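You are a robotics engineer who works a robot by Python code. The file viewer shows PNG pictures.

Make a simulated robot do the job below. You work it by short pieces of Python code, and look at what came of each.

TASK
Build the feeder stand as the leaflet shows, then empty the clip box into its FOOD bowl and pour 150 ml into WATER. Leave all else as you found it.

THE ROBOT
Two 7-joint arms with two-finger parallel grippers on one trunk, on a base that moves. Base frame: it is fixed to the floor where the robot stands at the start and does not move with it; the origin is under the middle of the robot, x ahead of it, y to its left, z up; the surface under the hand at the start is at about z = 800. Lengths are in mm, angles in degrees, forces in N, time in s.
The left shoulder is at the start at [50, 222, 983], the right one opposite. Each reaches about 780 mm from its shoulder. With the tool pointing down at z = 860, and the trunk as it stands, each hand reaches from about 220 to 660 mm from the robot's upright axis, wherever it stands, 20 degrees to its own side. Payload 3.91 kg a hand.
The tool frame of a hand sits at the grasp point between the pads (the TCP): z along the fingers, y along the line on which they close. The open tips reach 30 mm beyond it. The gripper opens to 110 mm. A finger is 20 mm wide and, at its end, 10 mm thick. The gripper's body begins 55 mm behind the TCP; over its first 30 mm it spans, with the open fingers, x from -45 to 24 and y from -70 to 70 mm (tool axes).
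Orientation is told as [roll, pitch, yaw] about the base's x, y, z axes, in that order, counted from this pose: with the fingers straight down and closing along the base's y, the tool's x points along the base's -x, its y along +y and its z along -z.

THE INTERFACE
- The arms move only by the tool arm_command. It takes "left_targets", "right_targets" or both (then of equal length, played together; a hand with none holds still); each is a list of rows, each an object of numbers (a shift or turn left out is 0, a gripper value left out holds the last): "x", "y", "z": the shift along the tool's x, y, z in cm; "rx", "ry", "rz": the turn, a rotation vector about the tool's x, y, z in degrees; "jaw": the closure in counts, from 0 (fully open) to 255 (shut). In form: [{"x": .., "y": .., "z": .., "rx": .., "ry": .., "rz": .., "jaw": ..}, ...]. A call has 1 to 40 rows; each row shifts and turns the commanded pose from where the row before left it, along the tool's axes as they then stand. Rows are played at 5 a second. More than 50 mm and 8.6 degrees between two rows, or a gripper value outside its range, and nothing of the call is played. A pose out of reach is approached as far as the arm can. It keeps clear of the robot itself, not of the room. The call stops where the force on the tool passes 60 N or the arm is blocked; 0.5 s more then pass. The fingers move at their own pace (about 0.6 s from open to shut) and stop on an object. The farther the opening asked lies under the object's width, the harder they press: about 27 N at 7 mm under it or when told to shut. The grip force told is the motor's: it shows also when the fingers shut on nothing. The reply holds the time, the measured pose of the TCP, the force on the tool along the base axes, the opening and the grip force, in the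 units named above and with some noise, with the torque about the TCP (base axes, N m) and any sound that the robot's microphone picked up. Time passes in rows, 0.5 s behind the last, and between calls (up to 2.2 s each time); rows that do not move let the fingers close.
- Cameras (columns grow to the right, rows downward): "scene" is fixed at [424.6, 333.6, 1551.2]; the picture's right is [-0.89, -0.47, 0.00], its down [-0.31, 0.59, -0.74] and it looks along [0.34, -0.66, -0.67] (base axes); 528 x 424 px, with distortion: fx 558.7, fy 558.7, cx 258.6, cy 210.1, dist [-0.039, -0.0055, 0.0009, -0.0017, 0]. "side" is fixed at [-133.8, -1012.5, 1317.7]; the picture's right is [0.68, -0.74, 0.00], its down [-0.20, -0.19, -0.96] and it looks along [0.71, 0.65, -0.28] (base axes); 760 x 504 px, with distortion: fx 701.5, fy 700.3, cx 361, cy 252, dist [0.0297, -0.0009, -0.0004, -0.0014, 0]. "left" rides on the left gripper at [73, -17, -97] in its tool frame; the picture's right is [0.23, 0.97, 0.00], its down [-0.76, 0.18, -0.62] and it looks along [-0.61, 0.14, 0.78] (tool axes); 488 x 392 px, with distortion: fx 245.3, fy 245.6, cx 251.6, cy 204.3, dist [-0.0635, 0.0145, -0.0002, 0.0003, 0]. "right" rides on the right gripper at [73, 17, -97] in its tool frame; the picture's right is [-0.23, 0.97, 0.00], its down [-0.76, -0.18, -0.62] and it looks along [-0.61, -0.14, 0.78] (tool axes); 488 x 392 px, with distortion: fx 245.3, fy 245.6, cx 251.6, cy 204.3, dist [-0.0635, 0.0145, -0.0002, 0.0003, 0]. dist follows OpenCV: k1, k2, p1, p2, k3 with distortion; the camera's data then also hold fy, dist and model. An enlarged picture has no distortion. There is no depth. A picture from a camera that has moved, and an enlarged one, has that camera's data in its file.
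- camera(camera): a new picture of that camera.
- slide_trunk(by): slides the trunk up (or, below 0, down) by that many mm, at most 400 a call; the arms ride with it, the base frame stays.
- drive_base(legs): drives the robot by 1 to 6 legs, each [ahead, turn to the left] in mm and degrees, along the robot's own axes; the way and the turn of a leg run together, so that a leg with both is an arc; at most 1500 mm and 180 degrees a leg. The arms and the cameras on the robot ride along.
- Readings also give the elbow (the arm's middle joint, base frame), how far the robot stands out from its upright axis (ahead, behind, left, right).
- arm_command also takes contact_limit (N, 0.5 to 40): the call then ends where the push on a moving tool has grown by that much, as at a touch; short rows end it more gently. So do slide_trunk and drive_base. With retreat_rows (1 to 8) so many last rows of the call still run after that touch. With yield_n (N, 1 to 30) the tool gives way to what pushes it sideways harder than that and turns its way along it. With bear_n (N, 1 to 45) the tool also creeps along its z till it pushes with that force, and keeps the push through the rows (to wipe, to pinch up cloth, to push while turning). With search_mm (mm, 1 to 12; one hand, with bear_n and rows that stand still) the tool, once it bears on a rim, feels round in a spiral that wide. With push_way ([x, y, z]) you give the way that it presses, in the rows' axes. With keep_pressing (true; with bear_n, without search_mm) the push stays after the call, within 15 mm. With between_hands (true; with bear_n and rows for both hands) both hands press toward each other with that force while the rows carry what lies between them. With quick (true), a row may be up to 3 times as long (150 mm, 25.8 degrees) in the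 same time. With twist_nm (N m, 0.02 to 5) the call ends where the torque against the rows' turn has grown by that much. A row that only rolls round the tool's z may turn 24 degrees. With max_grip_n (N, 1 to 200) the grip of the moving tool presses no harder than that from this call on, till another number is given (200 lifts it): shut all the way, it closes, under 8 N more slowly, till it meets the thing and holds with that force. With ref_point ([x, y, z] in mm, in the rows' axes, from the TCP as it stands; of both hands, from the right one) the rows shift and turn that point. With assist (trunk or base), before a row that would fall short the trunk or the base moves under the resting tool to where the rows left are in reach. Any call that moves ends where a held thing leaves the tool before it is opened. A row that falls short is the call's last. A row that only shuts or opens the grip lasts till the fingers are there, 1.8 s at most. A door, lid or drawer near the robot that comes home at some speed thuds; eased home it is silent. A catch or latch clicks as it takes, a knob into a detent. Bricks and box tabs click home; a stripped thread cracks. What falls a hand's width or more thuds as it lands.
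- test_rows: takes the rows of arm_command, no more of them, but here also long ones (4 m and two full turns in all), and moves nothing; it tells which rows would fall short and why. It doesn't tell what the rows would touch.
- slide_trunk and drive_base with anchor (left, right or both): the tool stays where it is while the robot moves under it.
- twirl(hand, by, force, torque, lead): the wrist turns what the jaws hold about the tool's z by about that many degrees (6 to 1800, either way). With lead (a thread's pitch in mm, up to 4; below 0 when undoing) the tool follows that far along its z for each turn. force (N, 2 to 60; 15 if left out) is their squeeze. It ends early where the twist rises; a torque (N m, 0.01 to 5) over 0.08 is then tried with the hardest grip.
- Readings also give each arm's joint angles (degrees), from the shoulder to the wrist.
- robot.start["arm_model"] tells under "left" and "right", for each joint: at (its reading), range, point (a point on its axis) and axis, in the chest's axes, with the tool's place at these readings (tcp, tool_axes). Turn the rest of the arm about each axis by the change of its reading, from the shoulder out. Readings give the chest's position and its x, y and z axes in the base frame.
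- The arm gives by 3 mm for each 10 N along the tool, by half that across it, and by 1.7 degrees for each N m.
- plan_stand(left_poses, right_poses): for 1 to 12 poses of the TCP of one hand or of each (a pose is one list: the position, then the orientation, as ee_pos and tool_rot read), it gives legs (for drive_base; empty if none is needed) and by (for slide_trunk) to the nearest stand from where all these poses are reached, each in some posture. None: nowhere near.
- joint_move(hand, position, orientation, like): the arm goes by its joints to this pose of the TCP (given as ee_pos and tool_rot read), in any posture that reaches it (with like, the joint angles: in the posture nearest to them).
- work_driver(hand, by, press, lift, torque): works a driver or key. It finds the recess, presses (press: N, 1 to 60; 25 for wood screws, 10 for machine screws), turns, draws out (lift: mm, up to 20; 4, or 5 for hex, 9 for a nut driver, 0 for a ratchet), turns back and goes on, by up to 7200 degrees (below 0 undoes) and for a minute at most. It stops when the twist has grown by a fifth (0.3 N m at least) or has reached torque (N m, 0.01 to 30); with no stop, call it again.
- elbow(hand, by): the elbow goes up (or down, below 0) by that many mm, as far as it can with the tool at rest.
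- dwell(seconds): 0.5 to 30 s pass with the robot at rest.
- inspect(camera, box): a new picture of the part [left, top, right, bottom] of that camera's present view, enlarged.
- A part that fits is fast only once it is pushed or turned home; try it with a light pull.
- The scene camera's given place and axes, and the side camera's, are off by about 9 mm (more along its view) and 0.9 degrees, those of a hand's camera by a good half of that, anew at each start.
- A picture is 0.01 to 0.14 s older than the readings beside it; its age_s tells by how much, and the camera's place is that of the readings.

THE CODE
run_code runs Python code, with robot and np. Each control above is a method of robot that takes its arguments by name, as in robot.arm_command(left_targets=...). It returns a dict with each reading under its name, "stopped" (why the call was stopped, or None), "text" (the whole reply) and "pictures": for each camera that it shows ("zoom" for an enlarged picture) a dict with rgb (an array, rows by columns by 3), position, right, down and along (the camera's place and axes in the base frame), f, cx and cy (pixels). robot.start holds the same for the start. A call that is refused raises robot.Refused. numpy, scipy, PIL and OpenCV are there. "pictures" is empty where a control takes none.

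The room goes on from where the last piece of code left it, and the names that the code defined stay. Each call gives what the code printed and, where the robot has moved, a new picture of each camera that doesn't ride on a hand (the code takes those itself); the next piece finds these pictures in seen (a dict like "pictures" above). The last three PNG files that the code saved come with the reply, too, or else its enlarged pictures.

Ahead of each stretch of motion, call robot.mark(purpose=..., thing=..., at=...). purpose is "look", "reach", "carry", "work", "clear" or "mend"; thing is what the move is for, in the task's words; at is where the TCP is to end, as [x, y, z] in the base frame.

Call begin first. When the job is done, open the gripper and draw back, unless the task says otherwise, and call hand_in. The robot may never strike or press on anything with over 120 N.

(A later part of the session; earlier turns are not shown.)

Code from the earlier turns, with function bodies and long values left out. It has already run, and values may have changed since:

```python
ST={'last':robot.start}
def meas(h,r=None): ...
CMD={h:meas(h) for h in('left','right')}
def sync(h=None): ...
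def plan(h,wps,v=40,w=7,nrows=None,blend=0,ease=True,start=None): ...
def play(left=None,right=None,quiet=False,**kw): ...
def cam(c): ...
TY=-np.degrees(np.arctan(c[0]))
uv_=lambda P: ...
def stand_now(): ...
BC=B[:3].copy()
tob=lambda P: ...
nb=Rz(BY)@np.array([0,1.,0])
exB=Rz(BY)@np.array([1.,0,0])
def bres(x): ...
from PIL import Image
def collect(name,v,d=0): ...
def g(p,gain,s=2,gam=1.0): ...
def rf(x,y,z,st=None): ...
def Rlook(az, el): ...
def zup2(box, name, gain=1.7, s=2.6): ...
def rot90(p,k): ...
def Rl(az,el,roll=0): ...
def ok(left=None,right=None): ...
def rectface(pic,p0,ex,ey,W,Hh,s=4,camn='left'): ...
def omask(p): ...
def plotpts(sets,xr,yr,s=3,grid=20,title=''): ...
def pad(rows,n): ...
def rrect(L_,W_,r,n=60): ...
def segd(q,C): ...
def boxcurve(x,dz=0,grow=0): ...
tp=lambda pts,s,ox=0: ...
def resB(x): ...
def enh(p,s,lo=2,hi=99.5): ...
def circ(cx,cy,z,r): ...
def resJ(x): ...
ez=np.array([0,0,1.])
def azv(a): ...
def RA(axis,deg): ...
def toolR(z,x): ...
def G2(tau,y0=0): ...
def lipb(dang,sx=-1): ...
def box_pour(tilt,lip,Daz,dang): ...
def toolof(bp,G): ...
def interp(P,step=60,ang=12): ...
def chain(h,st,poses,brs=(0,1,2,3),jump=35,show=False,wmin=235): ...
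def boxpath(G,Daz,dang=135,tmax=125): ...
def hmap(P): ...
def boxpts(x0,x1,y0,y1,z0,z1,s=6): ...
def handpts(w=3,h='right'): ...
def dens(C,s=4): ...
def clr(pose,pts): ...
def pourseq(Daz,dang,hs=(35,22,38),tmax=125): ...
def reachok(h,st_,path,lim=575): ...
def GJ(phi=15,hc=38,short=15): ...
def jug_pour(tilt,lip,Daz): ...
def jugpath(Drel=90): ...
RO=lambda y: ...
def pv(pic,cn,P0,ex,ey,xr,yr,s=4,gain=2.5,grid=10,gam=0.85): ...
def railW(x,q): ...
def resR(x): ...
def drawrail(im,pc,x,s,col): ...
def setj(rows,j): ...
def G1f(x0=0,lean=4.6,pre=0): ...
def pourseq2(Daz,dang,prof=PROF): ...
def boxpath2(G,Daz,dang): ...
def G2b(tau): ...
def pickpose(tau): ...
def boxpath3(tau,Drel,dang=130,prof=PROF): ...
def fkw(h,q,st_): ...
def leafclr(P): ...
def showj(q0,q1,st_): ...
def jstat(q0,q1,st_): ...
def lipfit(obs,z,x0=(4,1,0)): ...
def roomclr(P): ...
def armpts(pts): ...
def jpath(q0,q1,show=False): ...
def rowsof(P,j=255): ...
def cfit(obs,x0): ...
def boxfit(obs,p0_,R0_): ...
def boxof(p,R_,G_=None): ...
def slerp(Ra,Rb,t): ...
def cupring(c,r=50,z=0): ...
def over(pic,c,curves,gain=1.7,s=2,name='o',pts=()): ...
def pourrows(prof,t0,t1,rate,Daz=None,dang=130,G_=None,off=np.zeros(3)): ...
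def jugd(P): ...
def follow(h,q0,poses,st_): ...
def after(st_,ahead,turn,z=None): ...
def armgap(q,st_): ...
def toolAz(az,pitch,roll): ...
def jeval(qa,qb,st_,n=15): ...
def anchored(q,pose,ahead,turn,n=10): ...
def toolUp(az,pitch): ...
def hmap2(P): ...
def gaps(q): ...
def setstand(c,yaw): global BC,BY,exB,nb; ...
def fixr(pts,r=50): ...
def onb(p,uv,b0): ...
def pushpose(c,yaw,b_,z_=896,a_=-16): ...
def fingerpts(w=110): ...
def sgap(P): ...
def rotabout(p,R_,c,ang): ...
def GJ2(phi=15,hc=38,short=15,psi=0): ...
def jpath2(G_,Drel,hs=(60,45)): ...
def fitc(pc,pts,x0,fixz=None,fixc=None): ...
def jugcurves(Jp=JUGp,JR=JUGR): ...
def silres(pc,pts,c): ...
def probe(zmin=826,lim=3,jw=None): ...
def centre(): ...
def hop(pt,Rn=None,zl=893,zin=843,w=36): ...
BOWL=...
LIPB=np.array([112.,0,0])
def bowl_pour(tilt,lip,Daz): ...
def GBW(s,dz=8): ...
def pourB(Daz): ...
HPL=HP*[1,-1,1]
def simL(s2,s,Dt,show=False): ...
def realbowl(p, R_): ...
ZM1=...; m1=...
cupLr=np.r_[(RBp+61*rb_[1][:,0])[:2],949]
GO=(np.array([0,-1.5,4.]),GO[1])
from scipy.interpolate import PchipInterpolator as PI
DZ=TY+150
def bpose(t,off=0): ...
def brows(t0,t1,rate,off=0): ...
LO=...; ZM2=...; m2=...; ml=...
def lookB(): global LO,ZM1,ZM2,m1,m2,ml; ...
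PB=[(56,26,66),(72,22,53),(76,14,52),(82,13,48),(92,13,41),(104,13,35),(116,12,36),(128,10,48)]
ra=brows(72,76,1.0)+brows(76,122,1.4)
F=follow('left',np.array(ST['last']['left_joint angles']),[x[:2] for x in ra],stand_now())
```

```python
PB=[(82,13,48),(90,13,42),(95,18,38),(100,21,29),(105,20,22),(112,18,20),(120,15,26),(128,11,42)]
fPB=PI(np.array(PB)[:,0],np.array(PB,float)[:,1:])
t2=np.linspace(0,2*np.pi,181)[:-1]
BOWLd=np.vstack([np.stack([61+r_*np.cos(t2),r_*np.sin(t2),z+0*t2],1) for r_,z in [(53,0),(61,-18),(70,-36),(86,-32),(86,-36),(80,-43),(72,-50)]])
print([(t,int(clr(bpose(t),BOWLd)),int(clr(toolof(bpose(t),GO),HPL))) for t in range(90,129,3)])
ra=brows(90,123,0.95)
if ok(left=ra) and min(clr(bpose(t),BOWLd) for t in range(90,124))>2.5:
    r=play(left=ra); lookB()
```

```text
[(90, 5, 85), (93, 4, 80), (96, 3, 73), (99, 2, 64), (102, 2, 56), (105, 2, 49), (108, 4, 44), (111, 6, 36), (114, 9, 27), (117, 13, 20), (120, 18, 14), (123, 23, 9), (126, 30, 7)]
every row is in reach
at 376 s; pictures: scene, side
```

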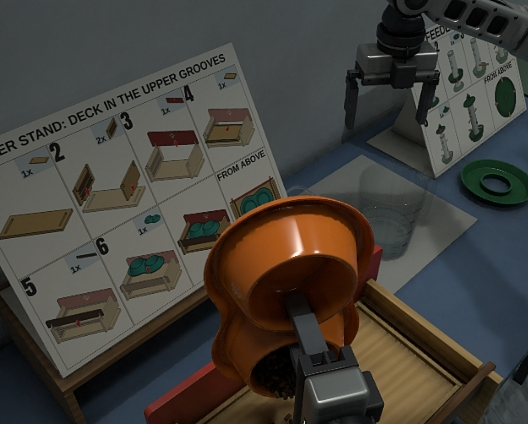

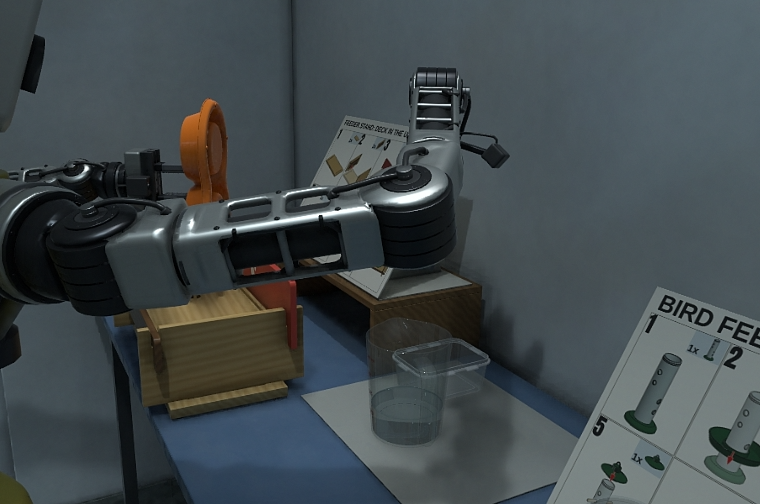

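```python
PB=[(82,13,48),(90,13,42),(95,18,40.5),(100,21,33),(105,20,27),(112,18,24),(120,15,30),(128,11,46)]
fPB=PI(np.array(PB)[:,0],np.array(PB,float)[:,1:])
print([(t,int(clr(bpose(t),BOWLd)),int(clr(toolof(bpose(t),GO),HPL))) for t in range(90,129,3)])
ra=brows(90,123,0.95)
if ok(left=ra) and min(clr(bpose(t),BOWLd) for t in range(90,124))>4:
    r=play(left=ra); lookB()
```

```text
[(90, 5, 85), (93, 5, 81), (96, 6, 76), (99, 6, 67), (102, 7, 60), (105, 7, 54), (108, 8, 48), (111, 10, 40), (114, 13, 31), (117, 17, 24), (120, 22, 18), (123, 27, 13), (126, 34, 11)]
every row is in reach
t 383.1 stopped: None base [85.0, -175.2, 12.2] chest z 1127.1
  left [504.8, 67.4, 1073.3] [122.8, -0.5, -138.6] F [0.6, -1.5, -0.5] T [0.05, 0.04, 0.04] w 37.0 27.0 
     q [11.8, 31.8, -11.8, 109.6, -27.5, 36.0, -7.5] elb [124.2, 219.6, 883.5]
   left joints allow a turn about the tool's z of : [190.0, -240.0]
   stops so far : 2, the hardest at 70 N
lip [-14.2   1.2  32.3] tilt 122.8
at 383 s; pictures: scene, side, o1.png, o2.png, o3.png
```

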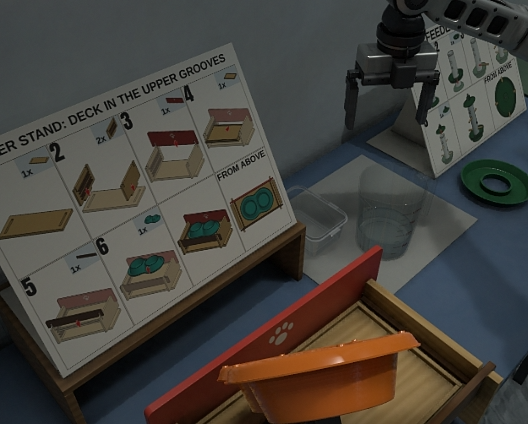

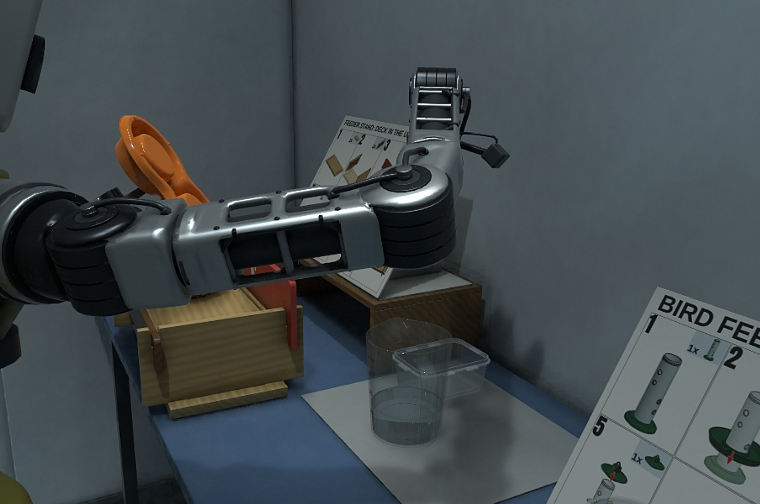

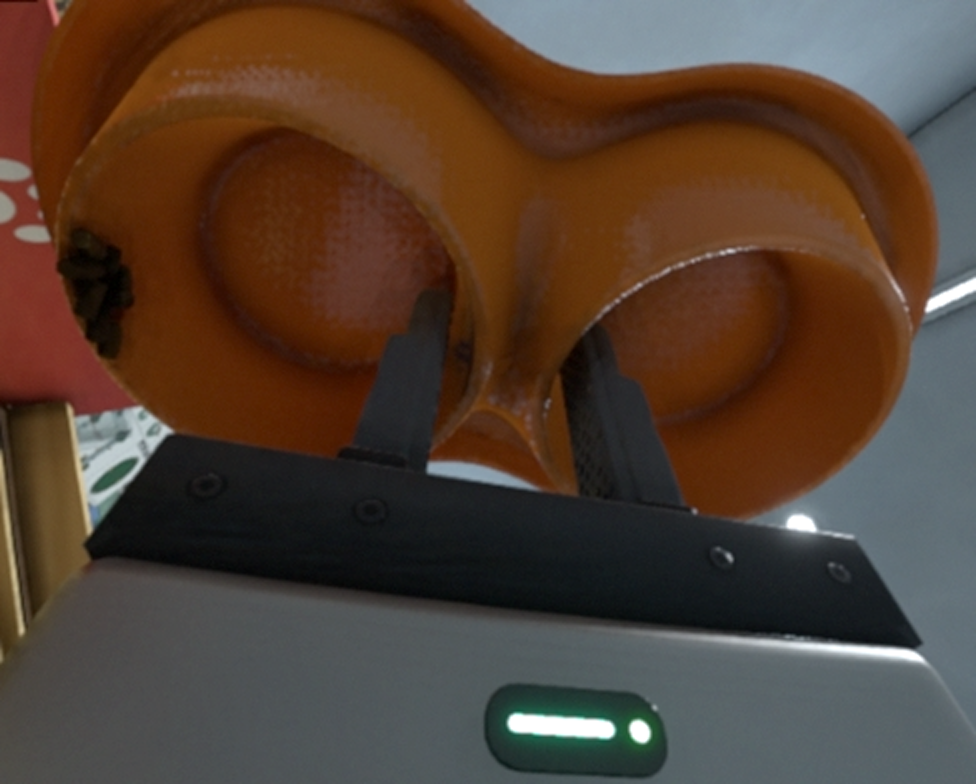

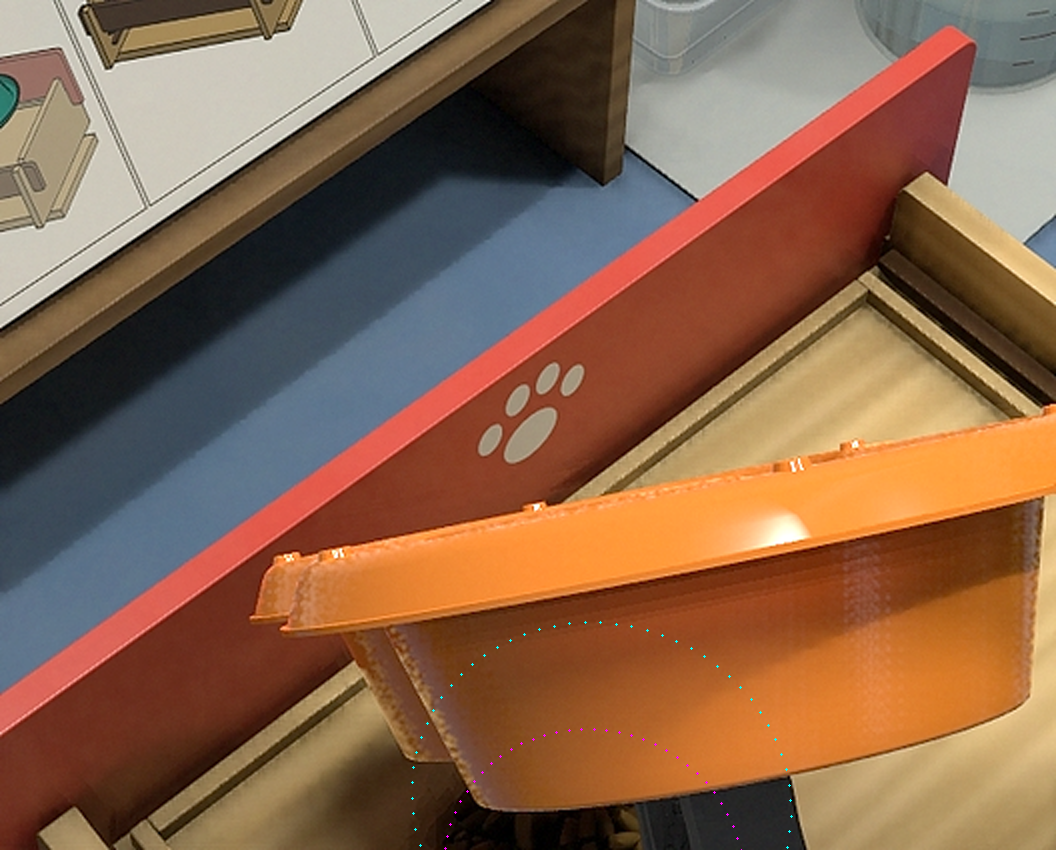

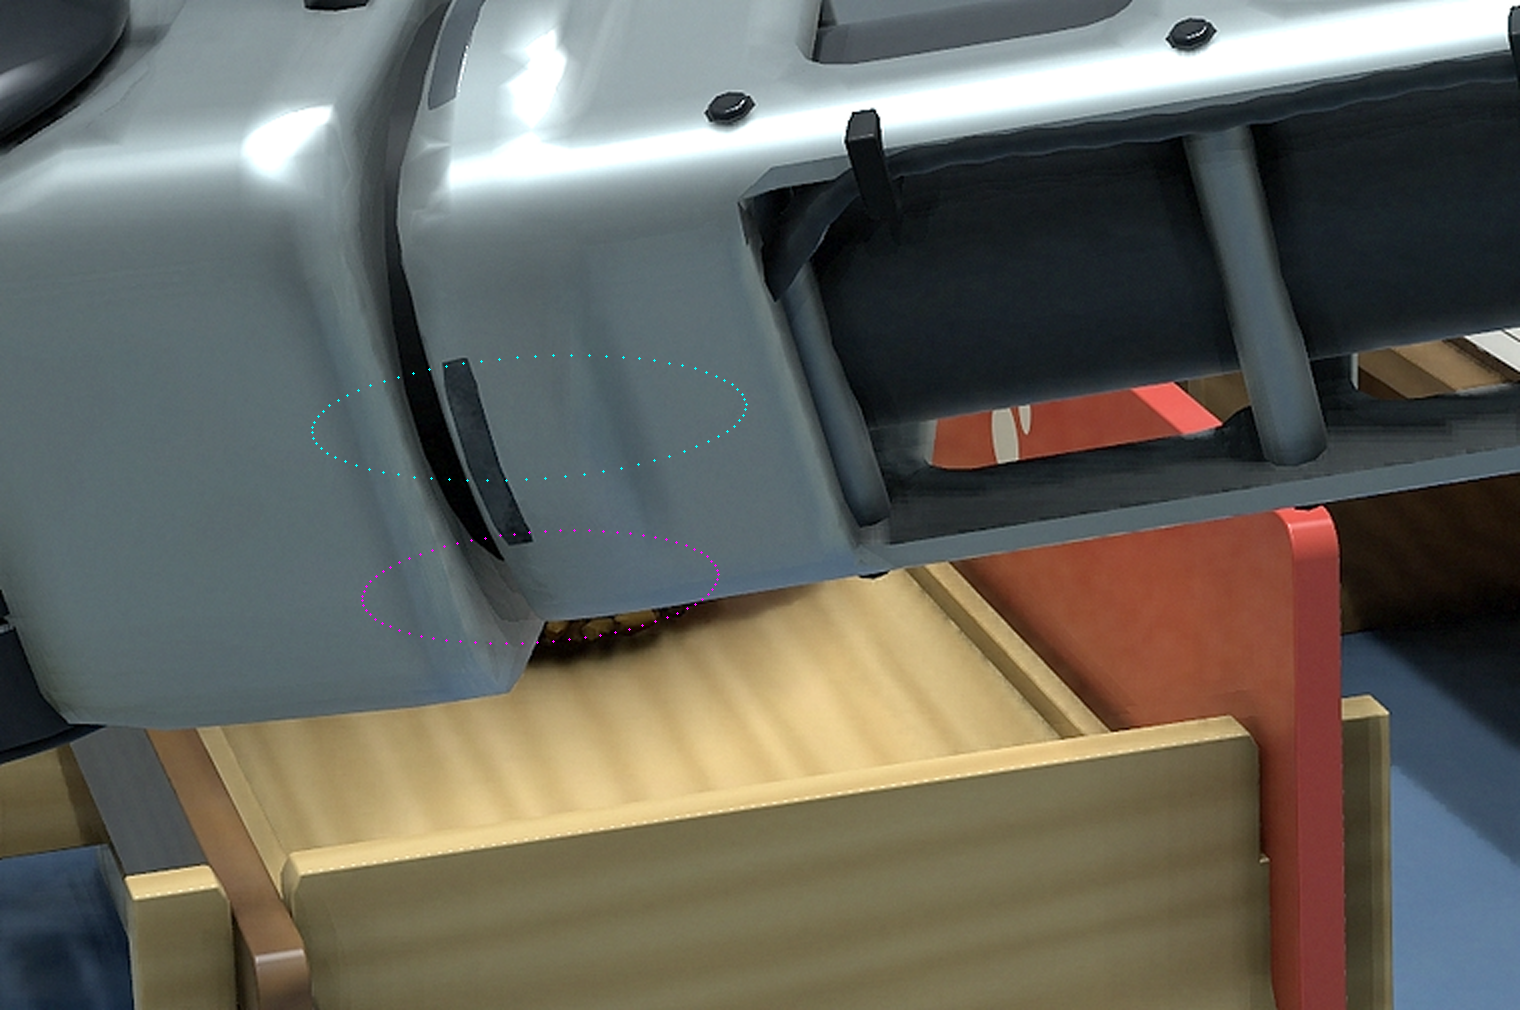

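```python
for t in (128,134,140,146):
    for b in (12,):
        hs=[h for h in range(20,140,2) if clr(toolof(bowl_pour(t,cupLr-b*azv(DZ)+[0,0,h],DZ),GO),HPL)>=8]; h=hs[0]
        tl_=toolof(bowl_pour(t,cupLr-b*azv(DZ)+[0,0,h],DZ),GO); P=tl_[0]+HPL@tl_[1].T; k=(P[:,2]-hmap(P)).argmin()
        print(t,b,h,'tight point',HPL[k].round(),(tob(P[k])+[0,0,817.4]).round())
```

```text
128 12 44 tight point [  39.  -43. -160.] [[-124.  168.  946.]]
134 12 72 tight point [  39.  -43. -172.] [[-127.  169.  948.]]
140 12 98 tight point [  39.  -43. -184.] [[-126.  169.  947.]]
146 12 130 tight point [  39.  -43. -202.] [[-125.  168.  946.]]
at 383 s; pictures: none, as the robot has not moved
```

```python
qL=np.array(ST['last']['left_joint angles']); st=stand_now(); sync('left')
for Dt in (160,170,180):
  for t in (132,140):
    Dz=TY+Dt; b=8
    h=[h for h in range(20,140,2) if clr(toolof(bowl_pour(t,cupLr-b*azv(Dz)+[0,0,h],Dz),GO),HPL)>=8][0]
    tl_=toolof(bowl_pour(t,cupLr-b*azv(Dz)+[0,0,h],Dz),GO); q,pts=follow('left',qL,interp([CMD['left'],tl_],30,5),st)[-1]; Pa=armpts(pts)
    print(Dt,t,h,q.round(),uv_(pts[3]).round(),uv_(pts[5]).round(),round((Pa[:,2]-hmap2(Pa)).min()))
```

```text
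160 132 38 [  3.  20.  -5. 113. -27.  37. -20.] [ 42. 184. 848.] [299. 277. 940.] 793
160 140 56 [  3.  14.  -3. 110. -24.  44. -23.] [ 58. 159. 839.] [307. 274. 928.] 784
170 132 36 [ -2.  14.  -5. 118. -32.  30. -26.] [ 37. 145. 837.] [290. 241. 938.] 782
170 140 56 [ -2.   8.  -2. 116. -28.  38. -31.] [ 54. 120. 832.] [298. 240. 928.] 777
180 132 34 [ -6.   6.  -5. 122. -37.  25. -34.] [ 40.  98. 830.] [287. 205. 936.] 775
180 140 56 [ -6.  -0.  -3. 120. -33.  34. -39.] [ 57.  74. 829.] [295. 205. 928.] 774
at 383 s; pictures: none, as the robot has not moved
```

```python
def bp2(t,b,h,Dt): return toolof(bowl_pour(t,cupLr-b*azv(TY+Dt)+[0,0,h],TY+Dt),GO)
wps=[(*bp2(125,13,36,160),255),(*bp2(132,13,42,163),255),(*bp2(138,13,54,163),255)]
ra=plan('left',wps,v=8,w=2,ease=False); ra+= [ra[-1]]*2
print(len(ra),[int(clr(x[:2],HPL)) for x in ra])
if ok(left=ra): r=play(left=ra); lookB()
```

```text
14 [22, 22, 21, 21, 21, 18, 16, 14, 12, 11, 11, 11, 11, 11]
every row is in reach
t 386.2 stopped: None base [85.0, -175.2, 12.2] chest z 1127.1
  left [478.6, 73.6, 1077.8] [138.1, -0.4, -125.9] F [-0.3, 0.1, -1.9] T [0.0, 0.01, 0.0] w 37.0 26.9 
     q [2.2, 13.3, -3.2, 113.0, -27.0, 39.1, -23.8] elb [104.7, 129.5, 839.2]
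   left_mean force : [-0.22, -0.09, -1.06]
   right_mean force : [0.18, -0.28, 0.25]
   left joints allow a turn about the tool's z of : [80.0, -260.0]
   stops so far : 2, the hardest at 70 N
lip [-12.5  -2.5  57. ] tilt 138.1
at 386 s; pictures: scene, side, o1.png, o2.png, o3.png
```

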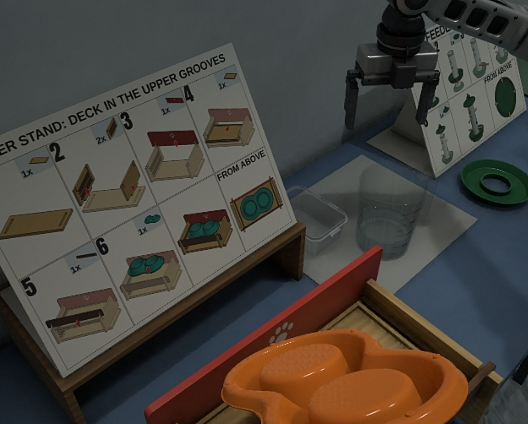

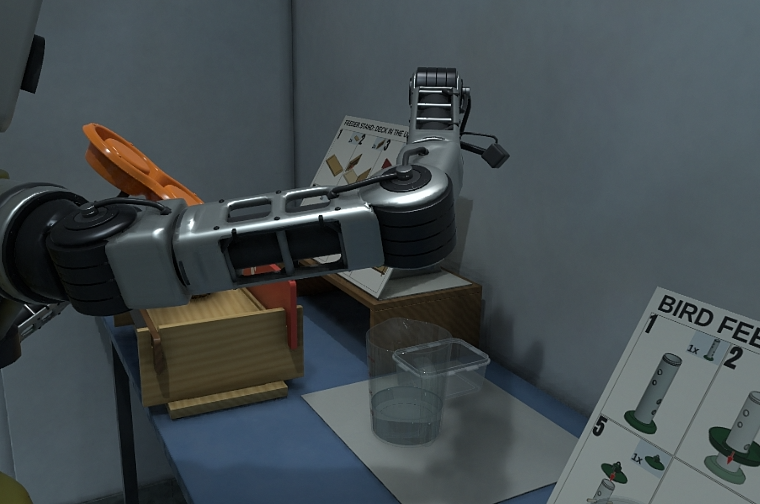

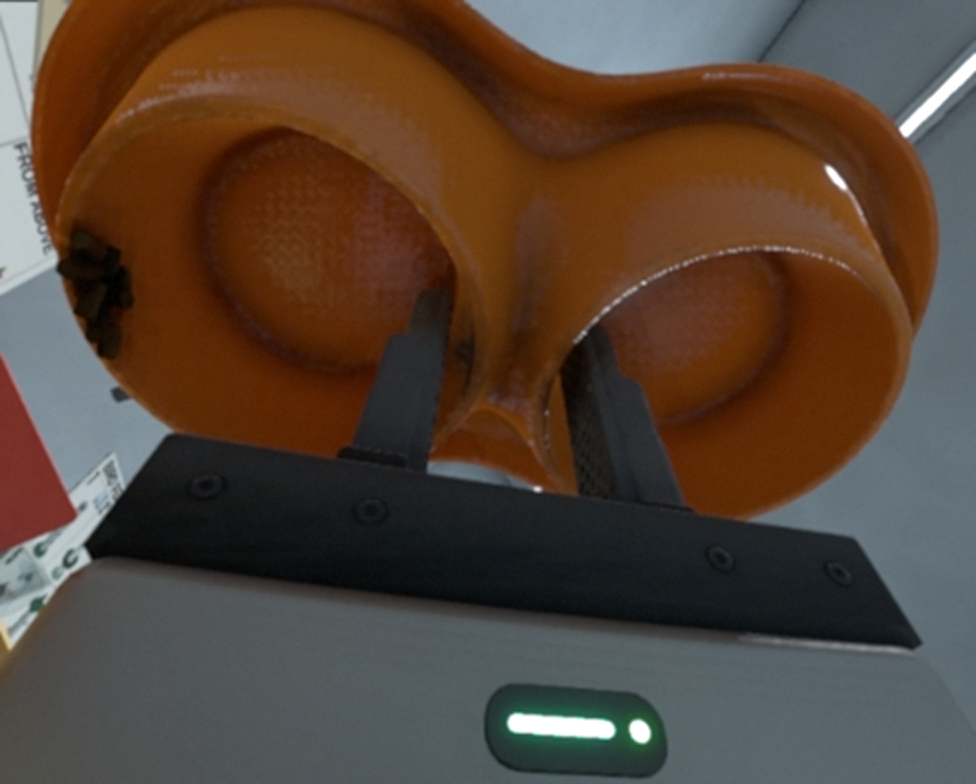

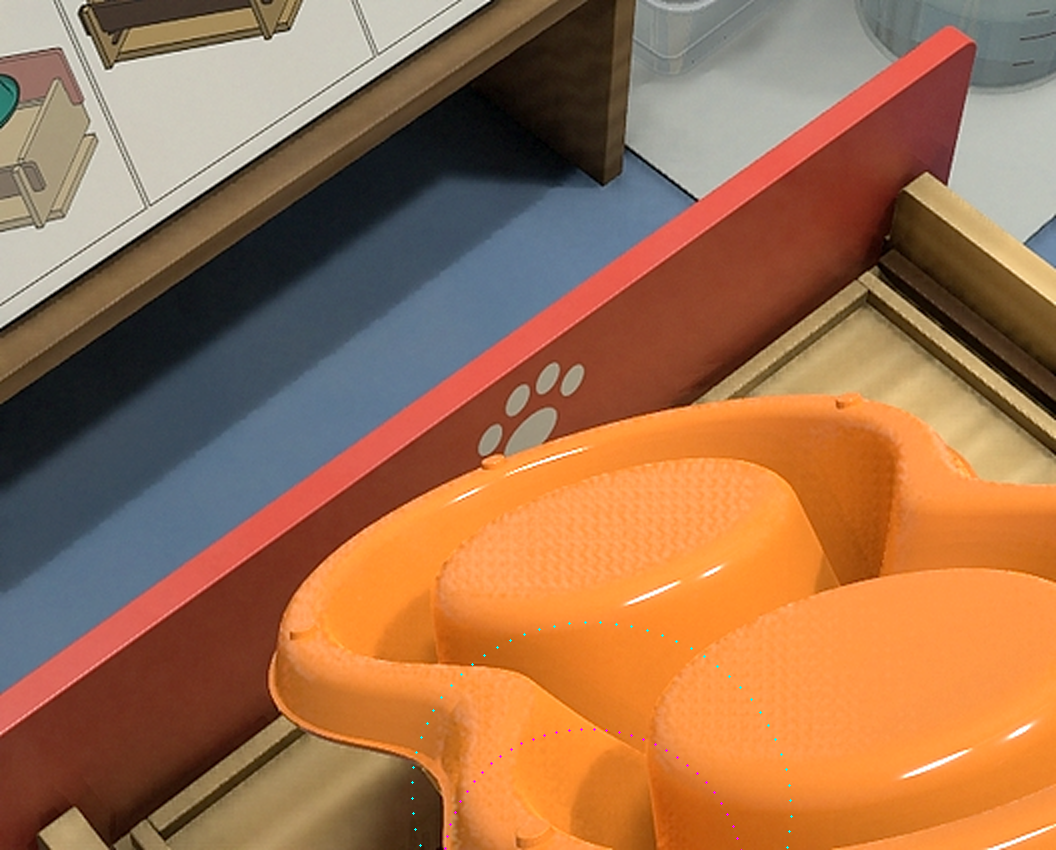

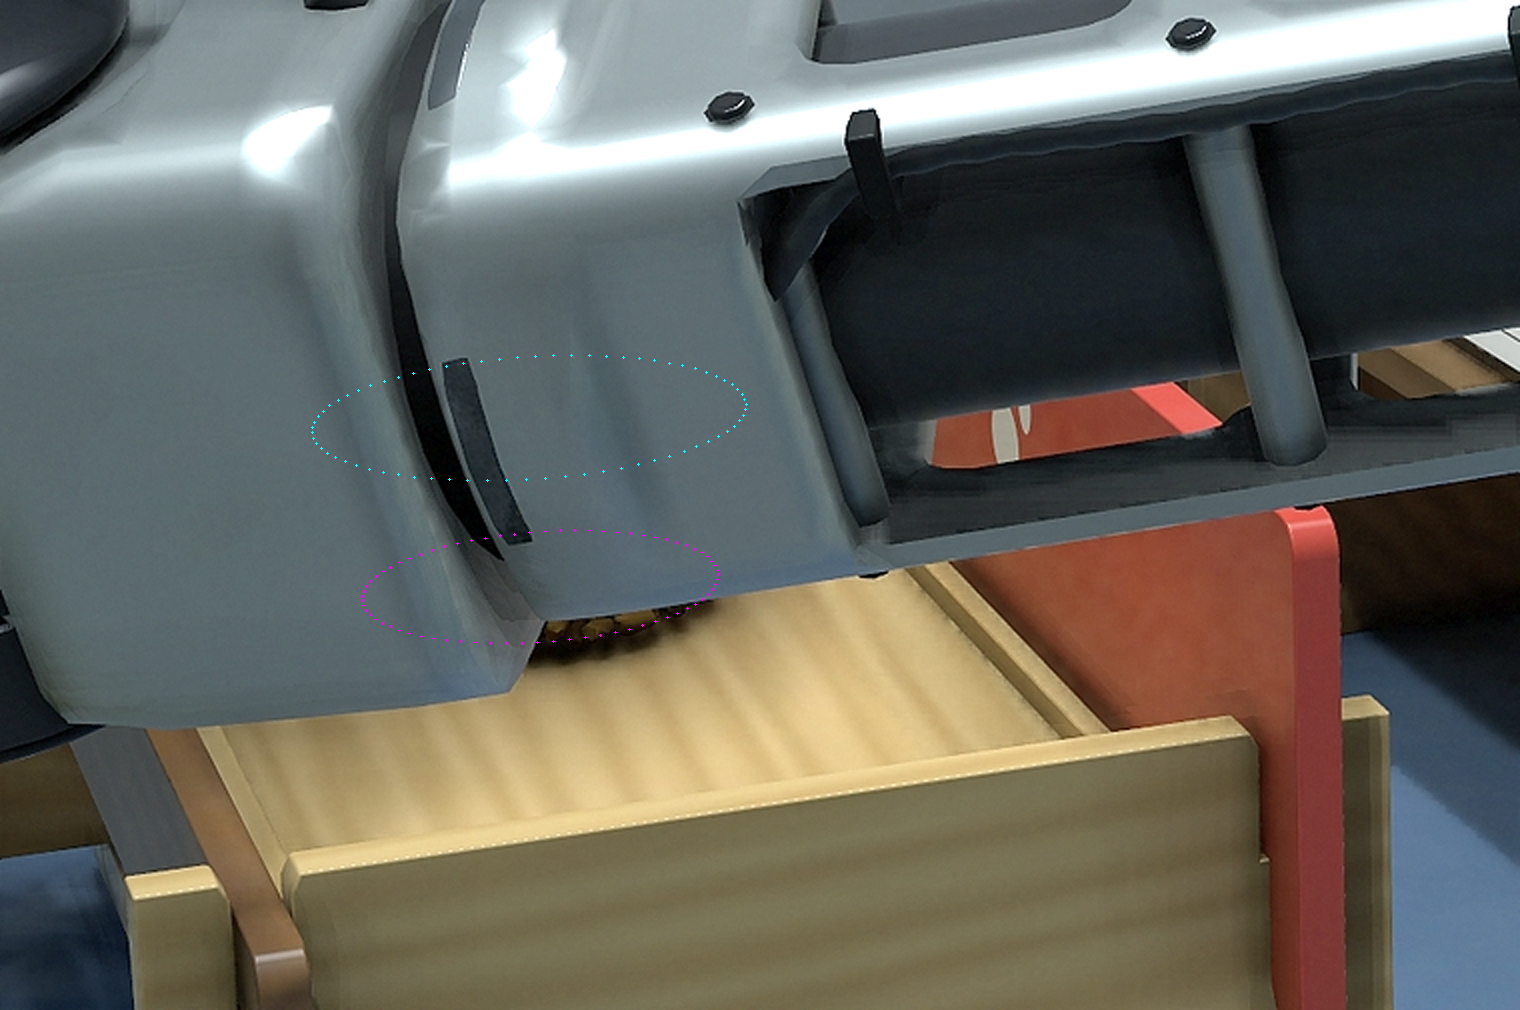

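```python
import inspect as _i
lookB()
print(DZ, DZ-TY, LIPB, GO)
```

```text
lip [-12.5  -2.5  57. ] tilt 138.1
130.79290677736654 150.0 [112.   0.   0.] (array([ 0. , -1.5,  4. ]), array([[ 0., -1.,  0.],
       [-1., -0., -0.],
       [ 0.,  0., -1.]]))
at 386 s; pictures: o1.png, o2.png, o3.png
```

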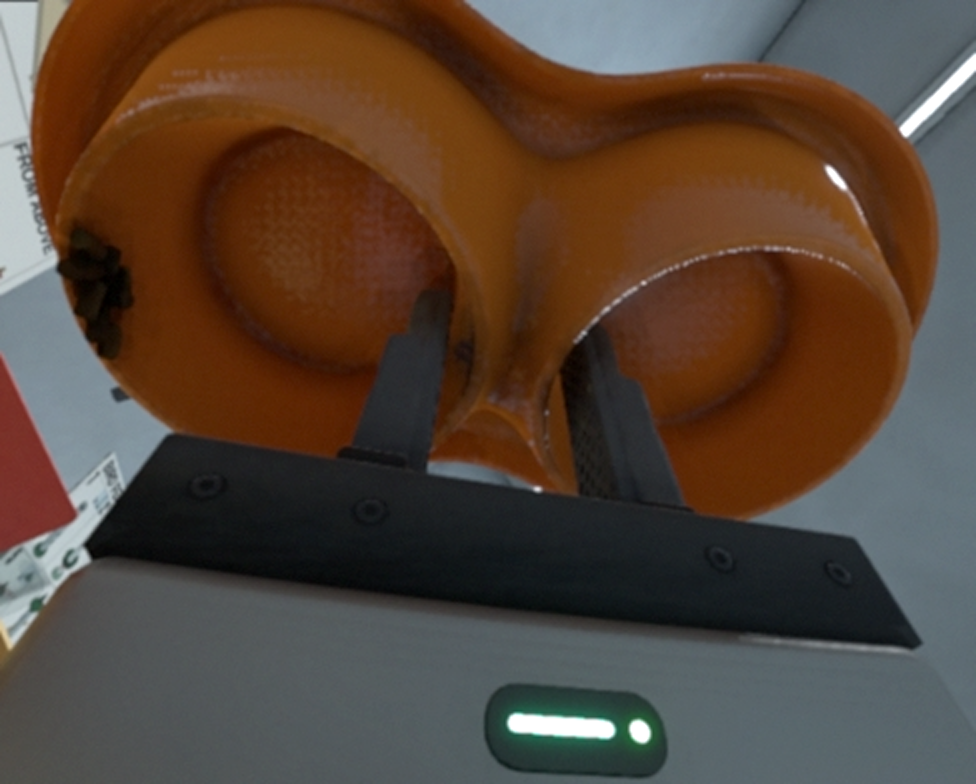

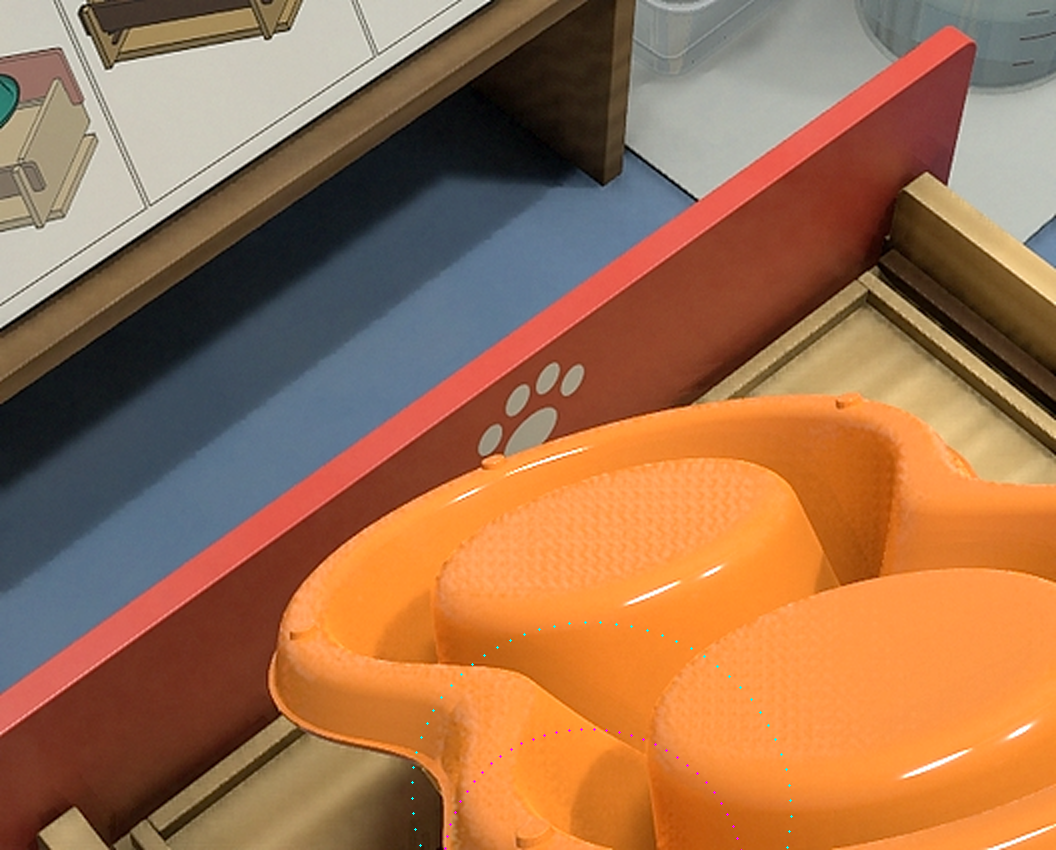

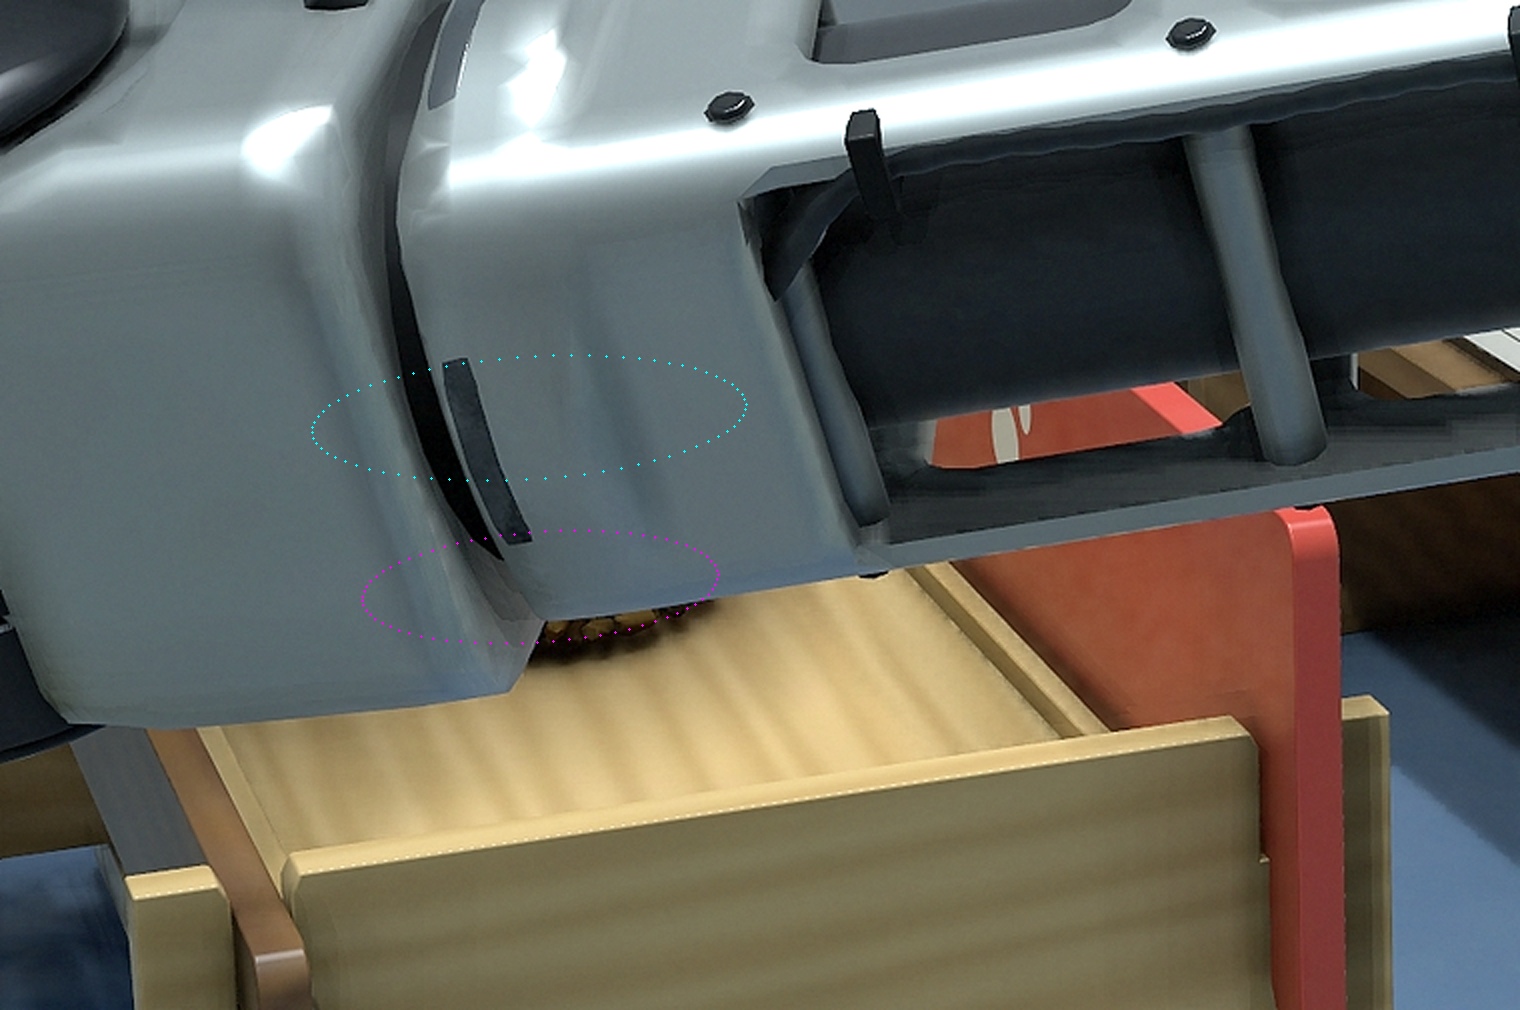

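```python
Z=robot.inspect(camera='left',box=[0,90,110,200])['pictures']['zoom']
im=np.clip((Z['rgb']/255.)**0.6*1.3,0,1); Image.fromarray((im*255).astype('uint8')).resize((900,900),Image.LANCZOS).save('/tmp/z1.png')
print(ST['last']['text'])
```

```text
clock: 386.2
left_ee_pos: [478.6, 73.6, 1077.8]
left_tool_rot: [138.1, -0.4, -125.9]
left_force: [-0.3, 0.1, -1.9]
left_mean force: [-0.22, -0.09, -1.06]
left_wrist_torque: [0.0, 0.01, 0.0]
left_grip_width: 37.0
left_gripper_force: 26.9
left_joint angles: [2.2, 13.3, -3.2, 113.0, -27.0, 39.1, -23.8]
left_elbow: [104.7, 129.5, 839.2]
right_ee_pos: [607.0, -449.9, 1085.5]
right_tool_rot: [-0.2, -0.6, 125.7]
right_force: [-0.1, 0.3, 0.7]
right_mean force: [0.18, -0.28, 0.25]
right_wrist_torque: [0.0, -0.01, 0.02]
right_grip_width: 109.6
right_gripper_force: 0.0
right_joint angles: [107.1, 62.4, -85.2, 85.7, 97.3, -110.1, -88.5]
right_elbow: [378.8, -599.2, 1170.9]
left joints allow a turn about the tool's z of: [80.0, -260.0]
trunk travel left (down, up): [-368.0, 115.0]
robot x, y, heading: [85.0, -175.2, 12.2]
stands out: [519.0, 293.0, 345.0, 536.0]
chest position: [85.4, -173.1, 1127.1]
chest axes: [[0.9779, 0.209, -0.0001], [-0.209, 0.9779, -0.0001], [0.0001, 0.0001, 1.0]]
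stops so far: 2, the hardest at 70 N
at 386 s; pictures: z1.png
```

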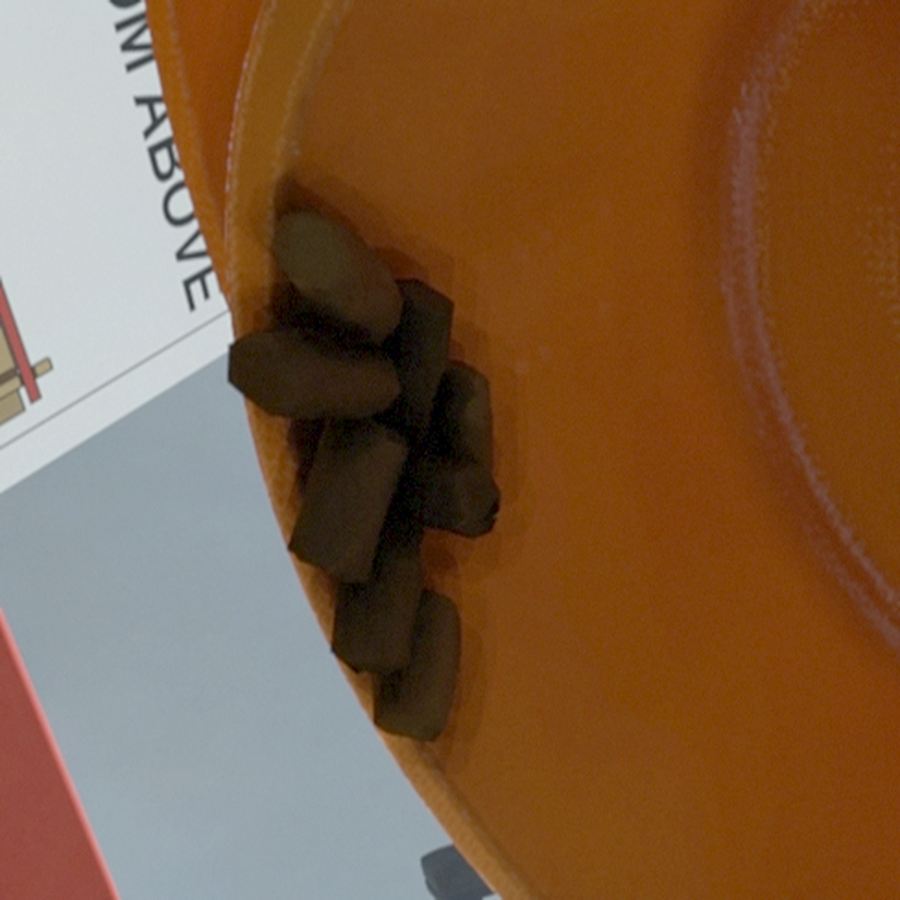

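```python
sync()
st=stand_now(); q0=ST['last']['left_joint angles']
def chk(ps):
    fo=follow('left',q0,[p[:2] for p in ps],st)
    for p,(q,pts) in zip(ps,fo):
        print(q.round(0),'hand',round(clr(p,HPL),1),'bowl',round(clr(boxof(p[0],p[1],GO),BOWLd),1),'arm',roomclr(armpts(pts)))
print('now'); chk([CMD['left']])
for t,h in ((145,68),(150,80),(155,92),(160,102)):
    print(t,h); chk([bp2(t,b,h,163) for b in (-10,8,26)])
am=robot.start['arm_model']['left']; print([j['range'] for j in am['joints']] if 'joints' in am else am)
```

```text
now
[  2.  13.  -3. 113. -27.  39. -24.] hand 14.3 bowl 63.5 arm [596, 391, 999, -16, 999]
145 68
[ -0.  10.   1. 112. -23.  47. -26.] hand 11.6 bowl 74.1 arm [608, 395, 999, -21, 999]
[  2.   8.  -1. 110. -24.  46. -27.] hand 11.8 bowl 72.1 arm [590, 378, 999, -21, 999]
[  4.   7.  -3. 108. -25.  46. -28.] hand -16.4 bowl 77.1 arm [573, 361, 999, -21, 999]
150 80
[  1.   6.   2. 110. -21.  51. -28.] hand 14.4 bowl 85.1 arm [599, 384, 999, -23, 999]
[  3.   5.  -0. 108. -22.  50. -29.] hand 14.8 bowl 87.9 arm [582, 366, 999, -22, 999]
[  5.   4.  -2. 106. -23.  50. -30.] hand -36.5 bowl 88.7 arm [565, 349, 999, -21, 999]
155 92
[  2.   3.   2. 109. -19.  55. -30.] hand 17.9 bowl 95.4 arm [589, 371, 999, -24, 999]
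[  4.   2.   1. 106. -20.  54. -31.] hand -20.2 bowl 98.4 arm [572, 354, 999, -23, 999]
[  6.   1.  -1. 104. -21.  54. -32.] hand -62.7 bowl 99.0 arm [555, 337, 999, -21, 999]
160 102
[  3.   0.   3. 106. -17.  59. -31.] hand 20.4 bowl 104.4 arm [578, 357, 999, -24, 999]
[  5.  -1.   1. 104. -18.  59. -33.] hand -54.1 bowl 106.8 arm [560, 339, 999, -22, 999]
[  7.  -2.  -0. 101. -19.  59. -34.] hand -82.3 bowl 107.3 arm [543, 322, 999, -22, 999]
{'at': [109.84, 4.12, -75.04, 76.97, -73.36, 109.62, -101.64], 'range': [[-66.0, 170.0], [-23.0, 147.0], [-147.0, 147.0], [2.0, 144.0], [-164.0, 164.0], [-115.0, 115.0], [-172.0, 172.0]], 'point': [[50.0, 157.8, 0.0], [50.0, 222.2, 0.0], [133.8, 228.7, 30.2], [328.8, 224.4, 106.1], [364.6, 145.1, 142.4], [401.8, -35.6, 208.2], [401.8, -35.6, 153.2]], 'axis': [[0.0, -1.0, 0.0], [-0.3394, 0.0, 0.9406], [-0.9382, -0.0719, -0.3386], [0.3454, -0.2575, -0.9024], [-0.1897, 0.9226, -0.3359], [0.9795, 0.2015, 0.0], [-0.0001, 0.0001, 1.0]], 'slides': [False, False, False, False, False, False, False], 'tcp': [401.8, -35.6, 18.2], 'tool_axes': [[-1.0, 0.0004, -0.0001], [0.0004, 1.0, -0.0001], [0.0001, -0.0001, -1.0]]}
at 386 s; pictures: none, as the robot has not moved
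```

```python
def minh(t,b,Dt,lat=0,m=12):
    for h in range(20,200,2):
        p=bp2(t,b,h,Dt); p=(p[0]+lat*azv(TY+Dt+90),p[1])
        if clr(p,HPL)>=m: return h
for Dt in (150,163,180):
    print('Dt',Dt)
    for t in (138,145,150,155,160,170):
        print(t,[minh(t,b,Dt) for b in (-25,-15,-5,5,15,25)],'lat',[minh(t,5,Dt,l) for l in (-20,-10,10,20)])
P=CMD['left'][0]+HPL@CMD['left'][1].T; k=np.argsort(P[:,2]-hmap(P))[:5]; print(HPL[k].round(0), ((P[k]-np.array(BC))@np.stack([exB,nb,ez],1)).round(0))
print(HPL.min(0),HPL.max(0),len(HPL))
```

```text
Dt 150
138 [46, 56, 56, 82, 96, 104] lat [102, 94, 74, 56]
145 [70, 70, 106, 116, 132, 146] lat [142, 132, 100, 70]
150 [78, 120, 136, 152, 168, 172] lat [176, 166, 138, 96]
155 [132, 154, 176, 188, 184, 186] lat [190, 190, 180, 130]
160 [178, None, None, 198, 198, 198] lat [None, None, 196, 178]
170 [None, None, None, None, None, None] lat [None, None, None, None]
Dt 163
138 [30, 40, 52, 56, 56, 56] lat [56, 56, 56, 56]
145 [52, 62, 70, 70, 68, 98] lat [70, 70, 70, 70]
150 [68, 78, 78, 78, 110, 124] lat [104, 78, 78, 78]
155 [88, 88, 86, 120, 142, 164] lat [138, 126, 90, 86]
160 [96, 94, 136, 164, 192, 198] lat [186, 170, 158, 152]
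170 [188, None, None, None, None, None] lat [None, None, None, None]
Dt 180
138 [20, 34, 42, 56, 56, 52] lat [52, 54, 56, 56]
145 [36, 50, 64, 70, 66, 74] lat [70, 70, 70, 70]
150 [52, 68, 78, 78, 80, 120] lat [78, 78, 78, 78]
155 [70, 88, 88, 84, 130, 152] lat [84, 84, 84, 84]
160 [94, 96, 94, 152, 174, 198] lat [146, 146, 152, 152]
170 [164, None, None, None, None, None] lat [None, None, None, None]
[[  18.  -66. -120.]
 [  12.  -66. -120.]
 [   7.  -66. -120.]
 [   1.  -66. -120.]
 [  -5.  -66. -120.]] [[ -96.  104.  127.]
 [ -98.   98.  127.]
 [ -99.   93.  127.]
 [-101.   87.  127.]
 [-102.   82.  127.]]
[ -57.9  -66.  -232. ] [95. 66. 30.] 3336
at 386 s; pictures: none, as the robot has not moved
```

```python
sync()
seq=[(140,9,61),(143,2,68),(146,-10,73),(146,15,73),(146,-13,73),(146,15,73),(146,-13,73),(146,15,73),(146,2,73)]
ps=[(*bp2(t,b,h,164),255) for t,b,h in seq]
print([round(clr(p,HPL),1) for p in ps])
if ok(left=ps):
    robot.mark(purpose='work',thing='last of the kibble, shaken into the FOOD bowl',at=[float(x) for x in ps[-1][0]])
    r=play(left=ps); print([l for l in r['text'].split('\n') if 'sound' in l or 'heard' in l])
    lookB()
```

```text
[np.float64(14.4), np.float64(15.4), np.float64(14.7), np.float64(15.2), np.float64(19.6), np.float64(15.2), np.float64(19.6), np.float64(15.2), np.float64(14.7)]
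every row is in reach
t 388.5 stopped: None base [85.0, -175.2, 12.2] chest z 1127.1
  left [461.9, 84.8, 1081.9] [145.8, -0.5, -125.1] F [-0.5, -0.4, -1.1] T [0.01, -0.01, -0.02] w 37.0 27.0 
     q [0.8, 8.1, -0.1, 112.0, -23.5, 45.9, -27.6] elb [102.8, 101.9, 833.3]
   left joints allow a turn about the tool's z of : [50.0, -260.0]
   stops so far : 2, the hardest at 70 N
[]
lip [-1.4 -0.5 73.3] tilt 145.8
at 388 s; pictures: scene, side, o1.png, o2.png, o3.png
```

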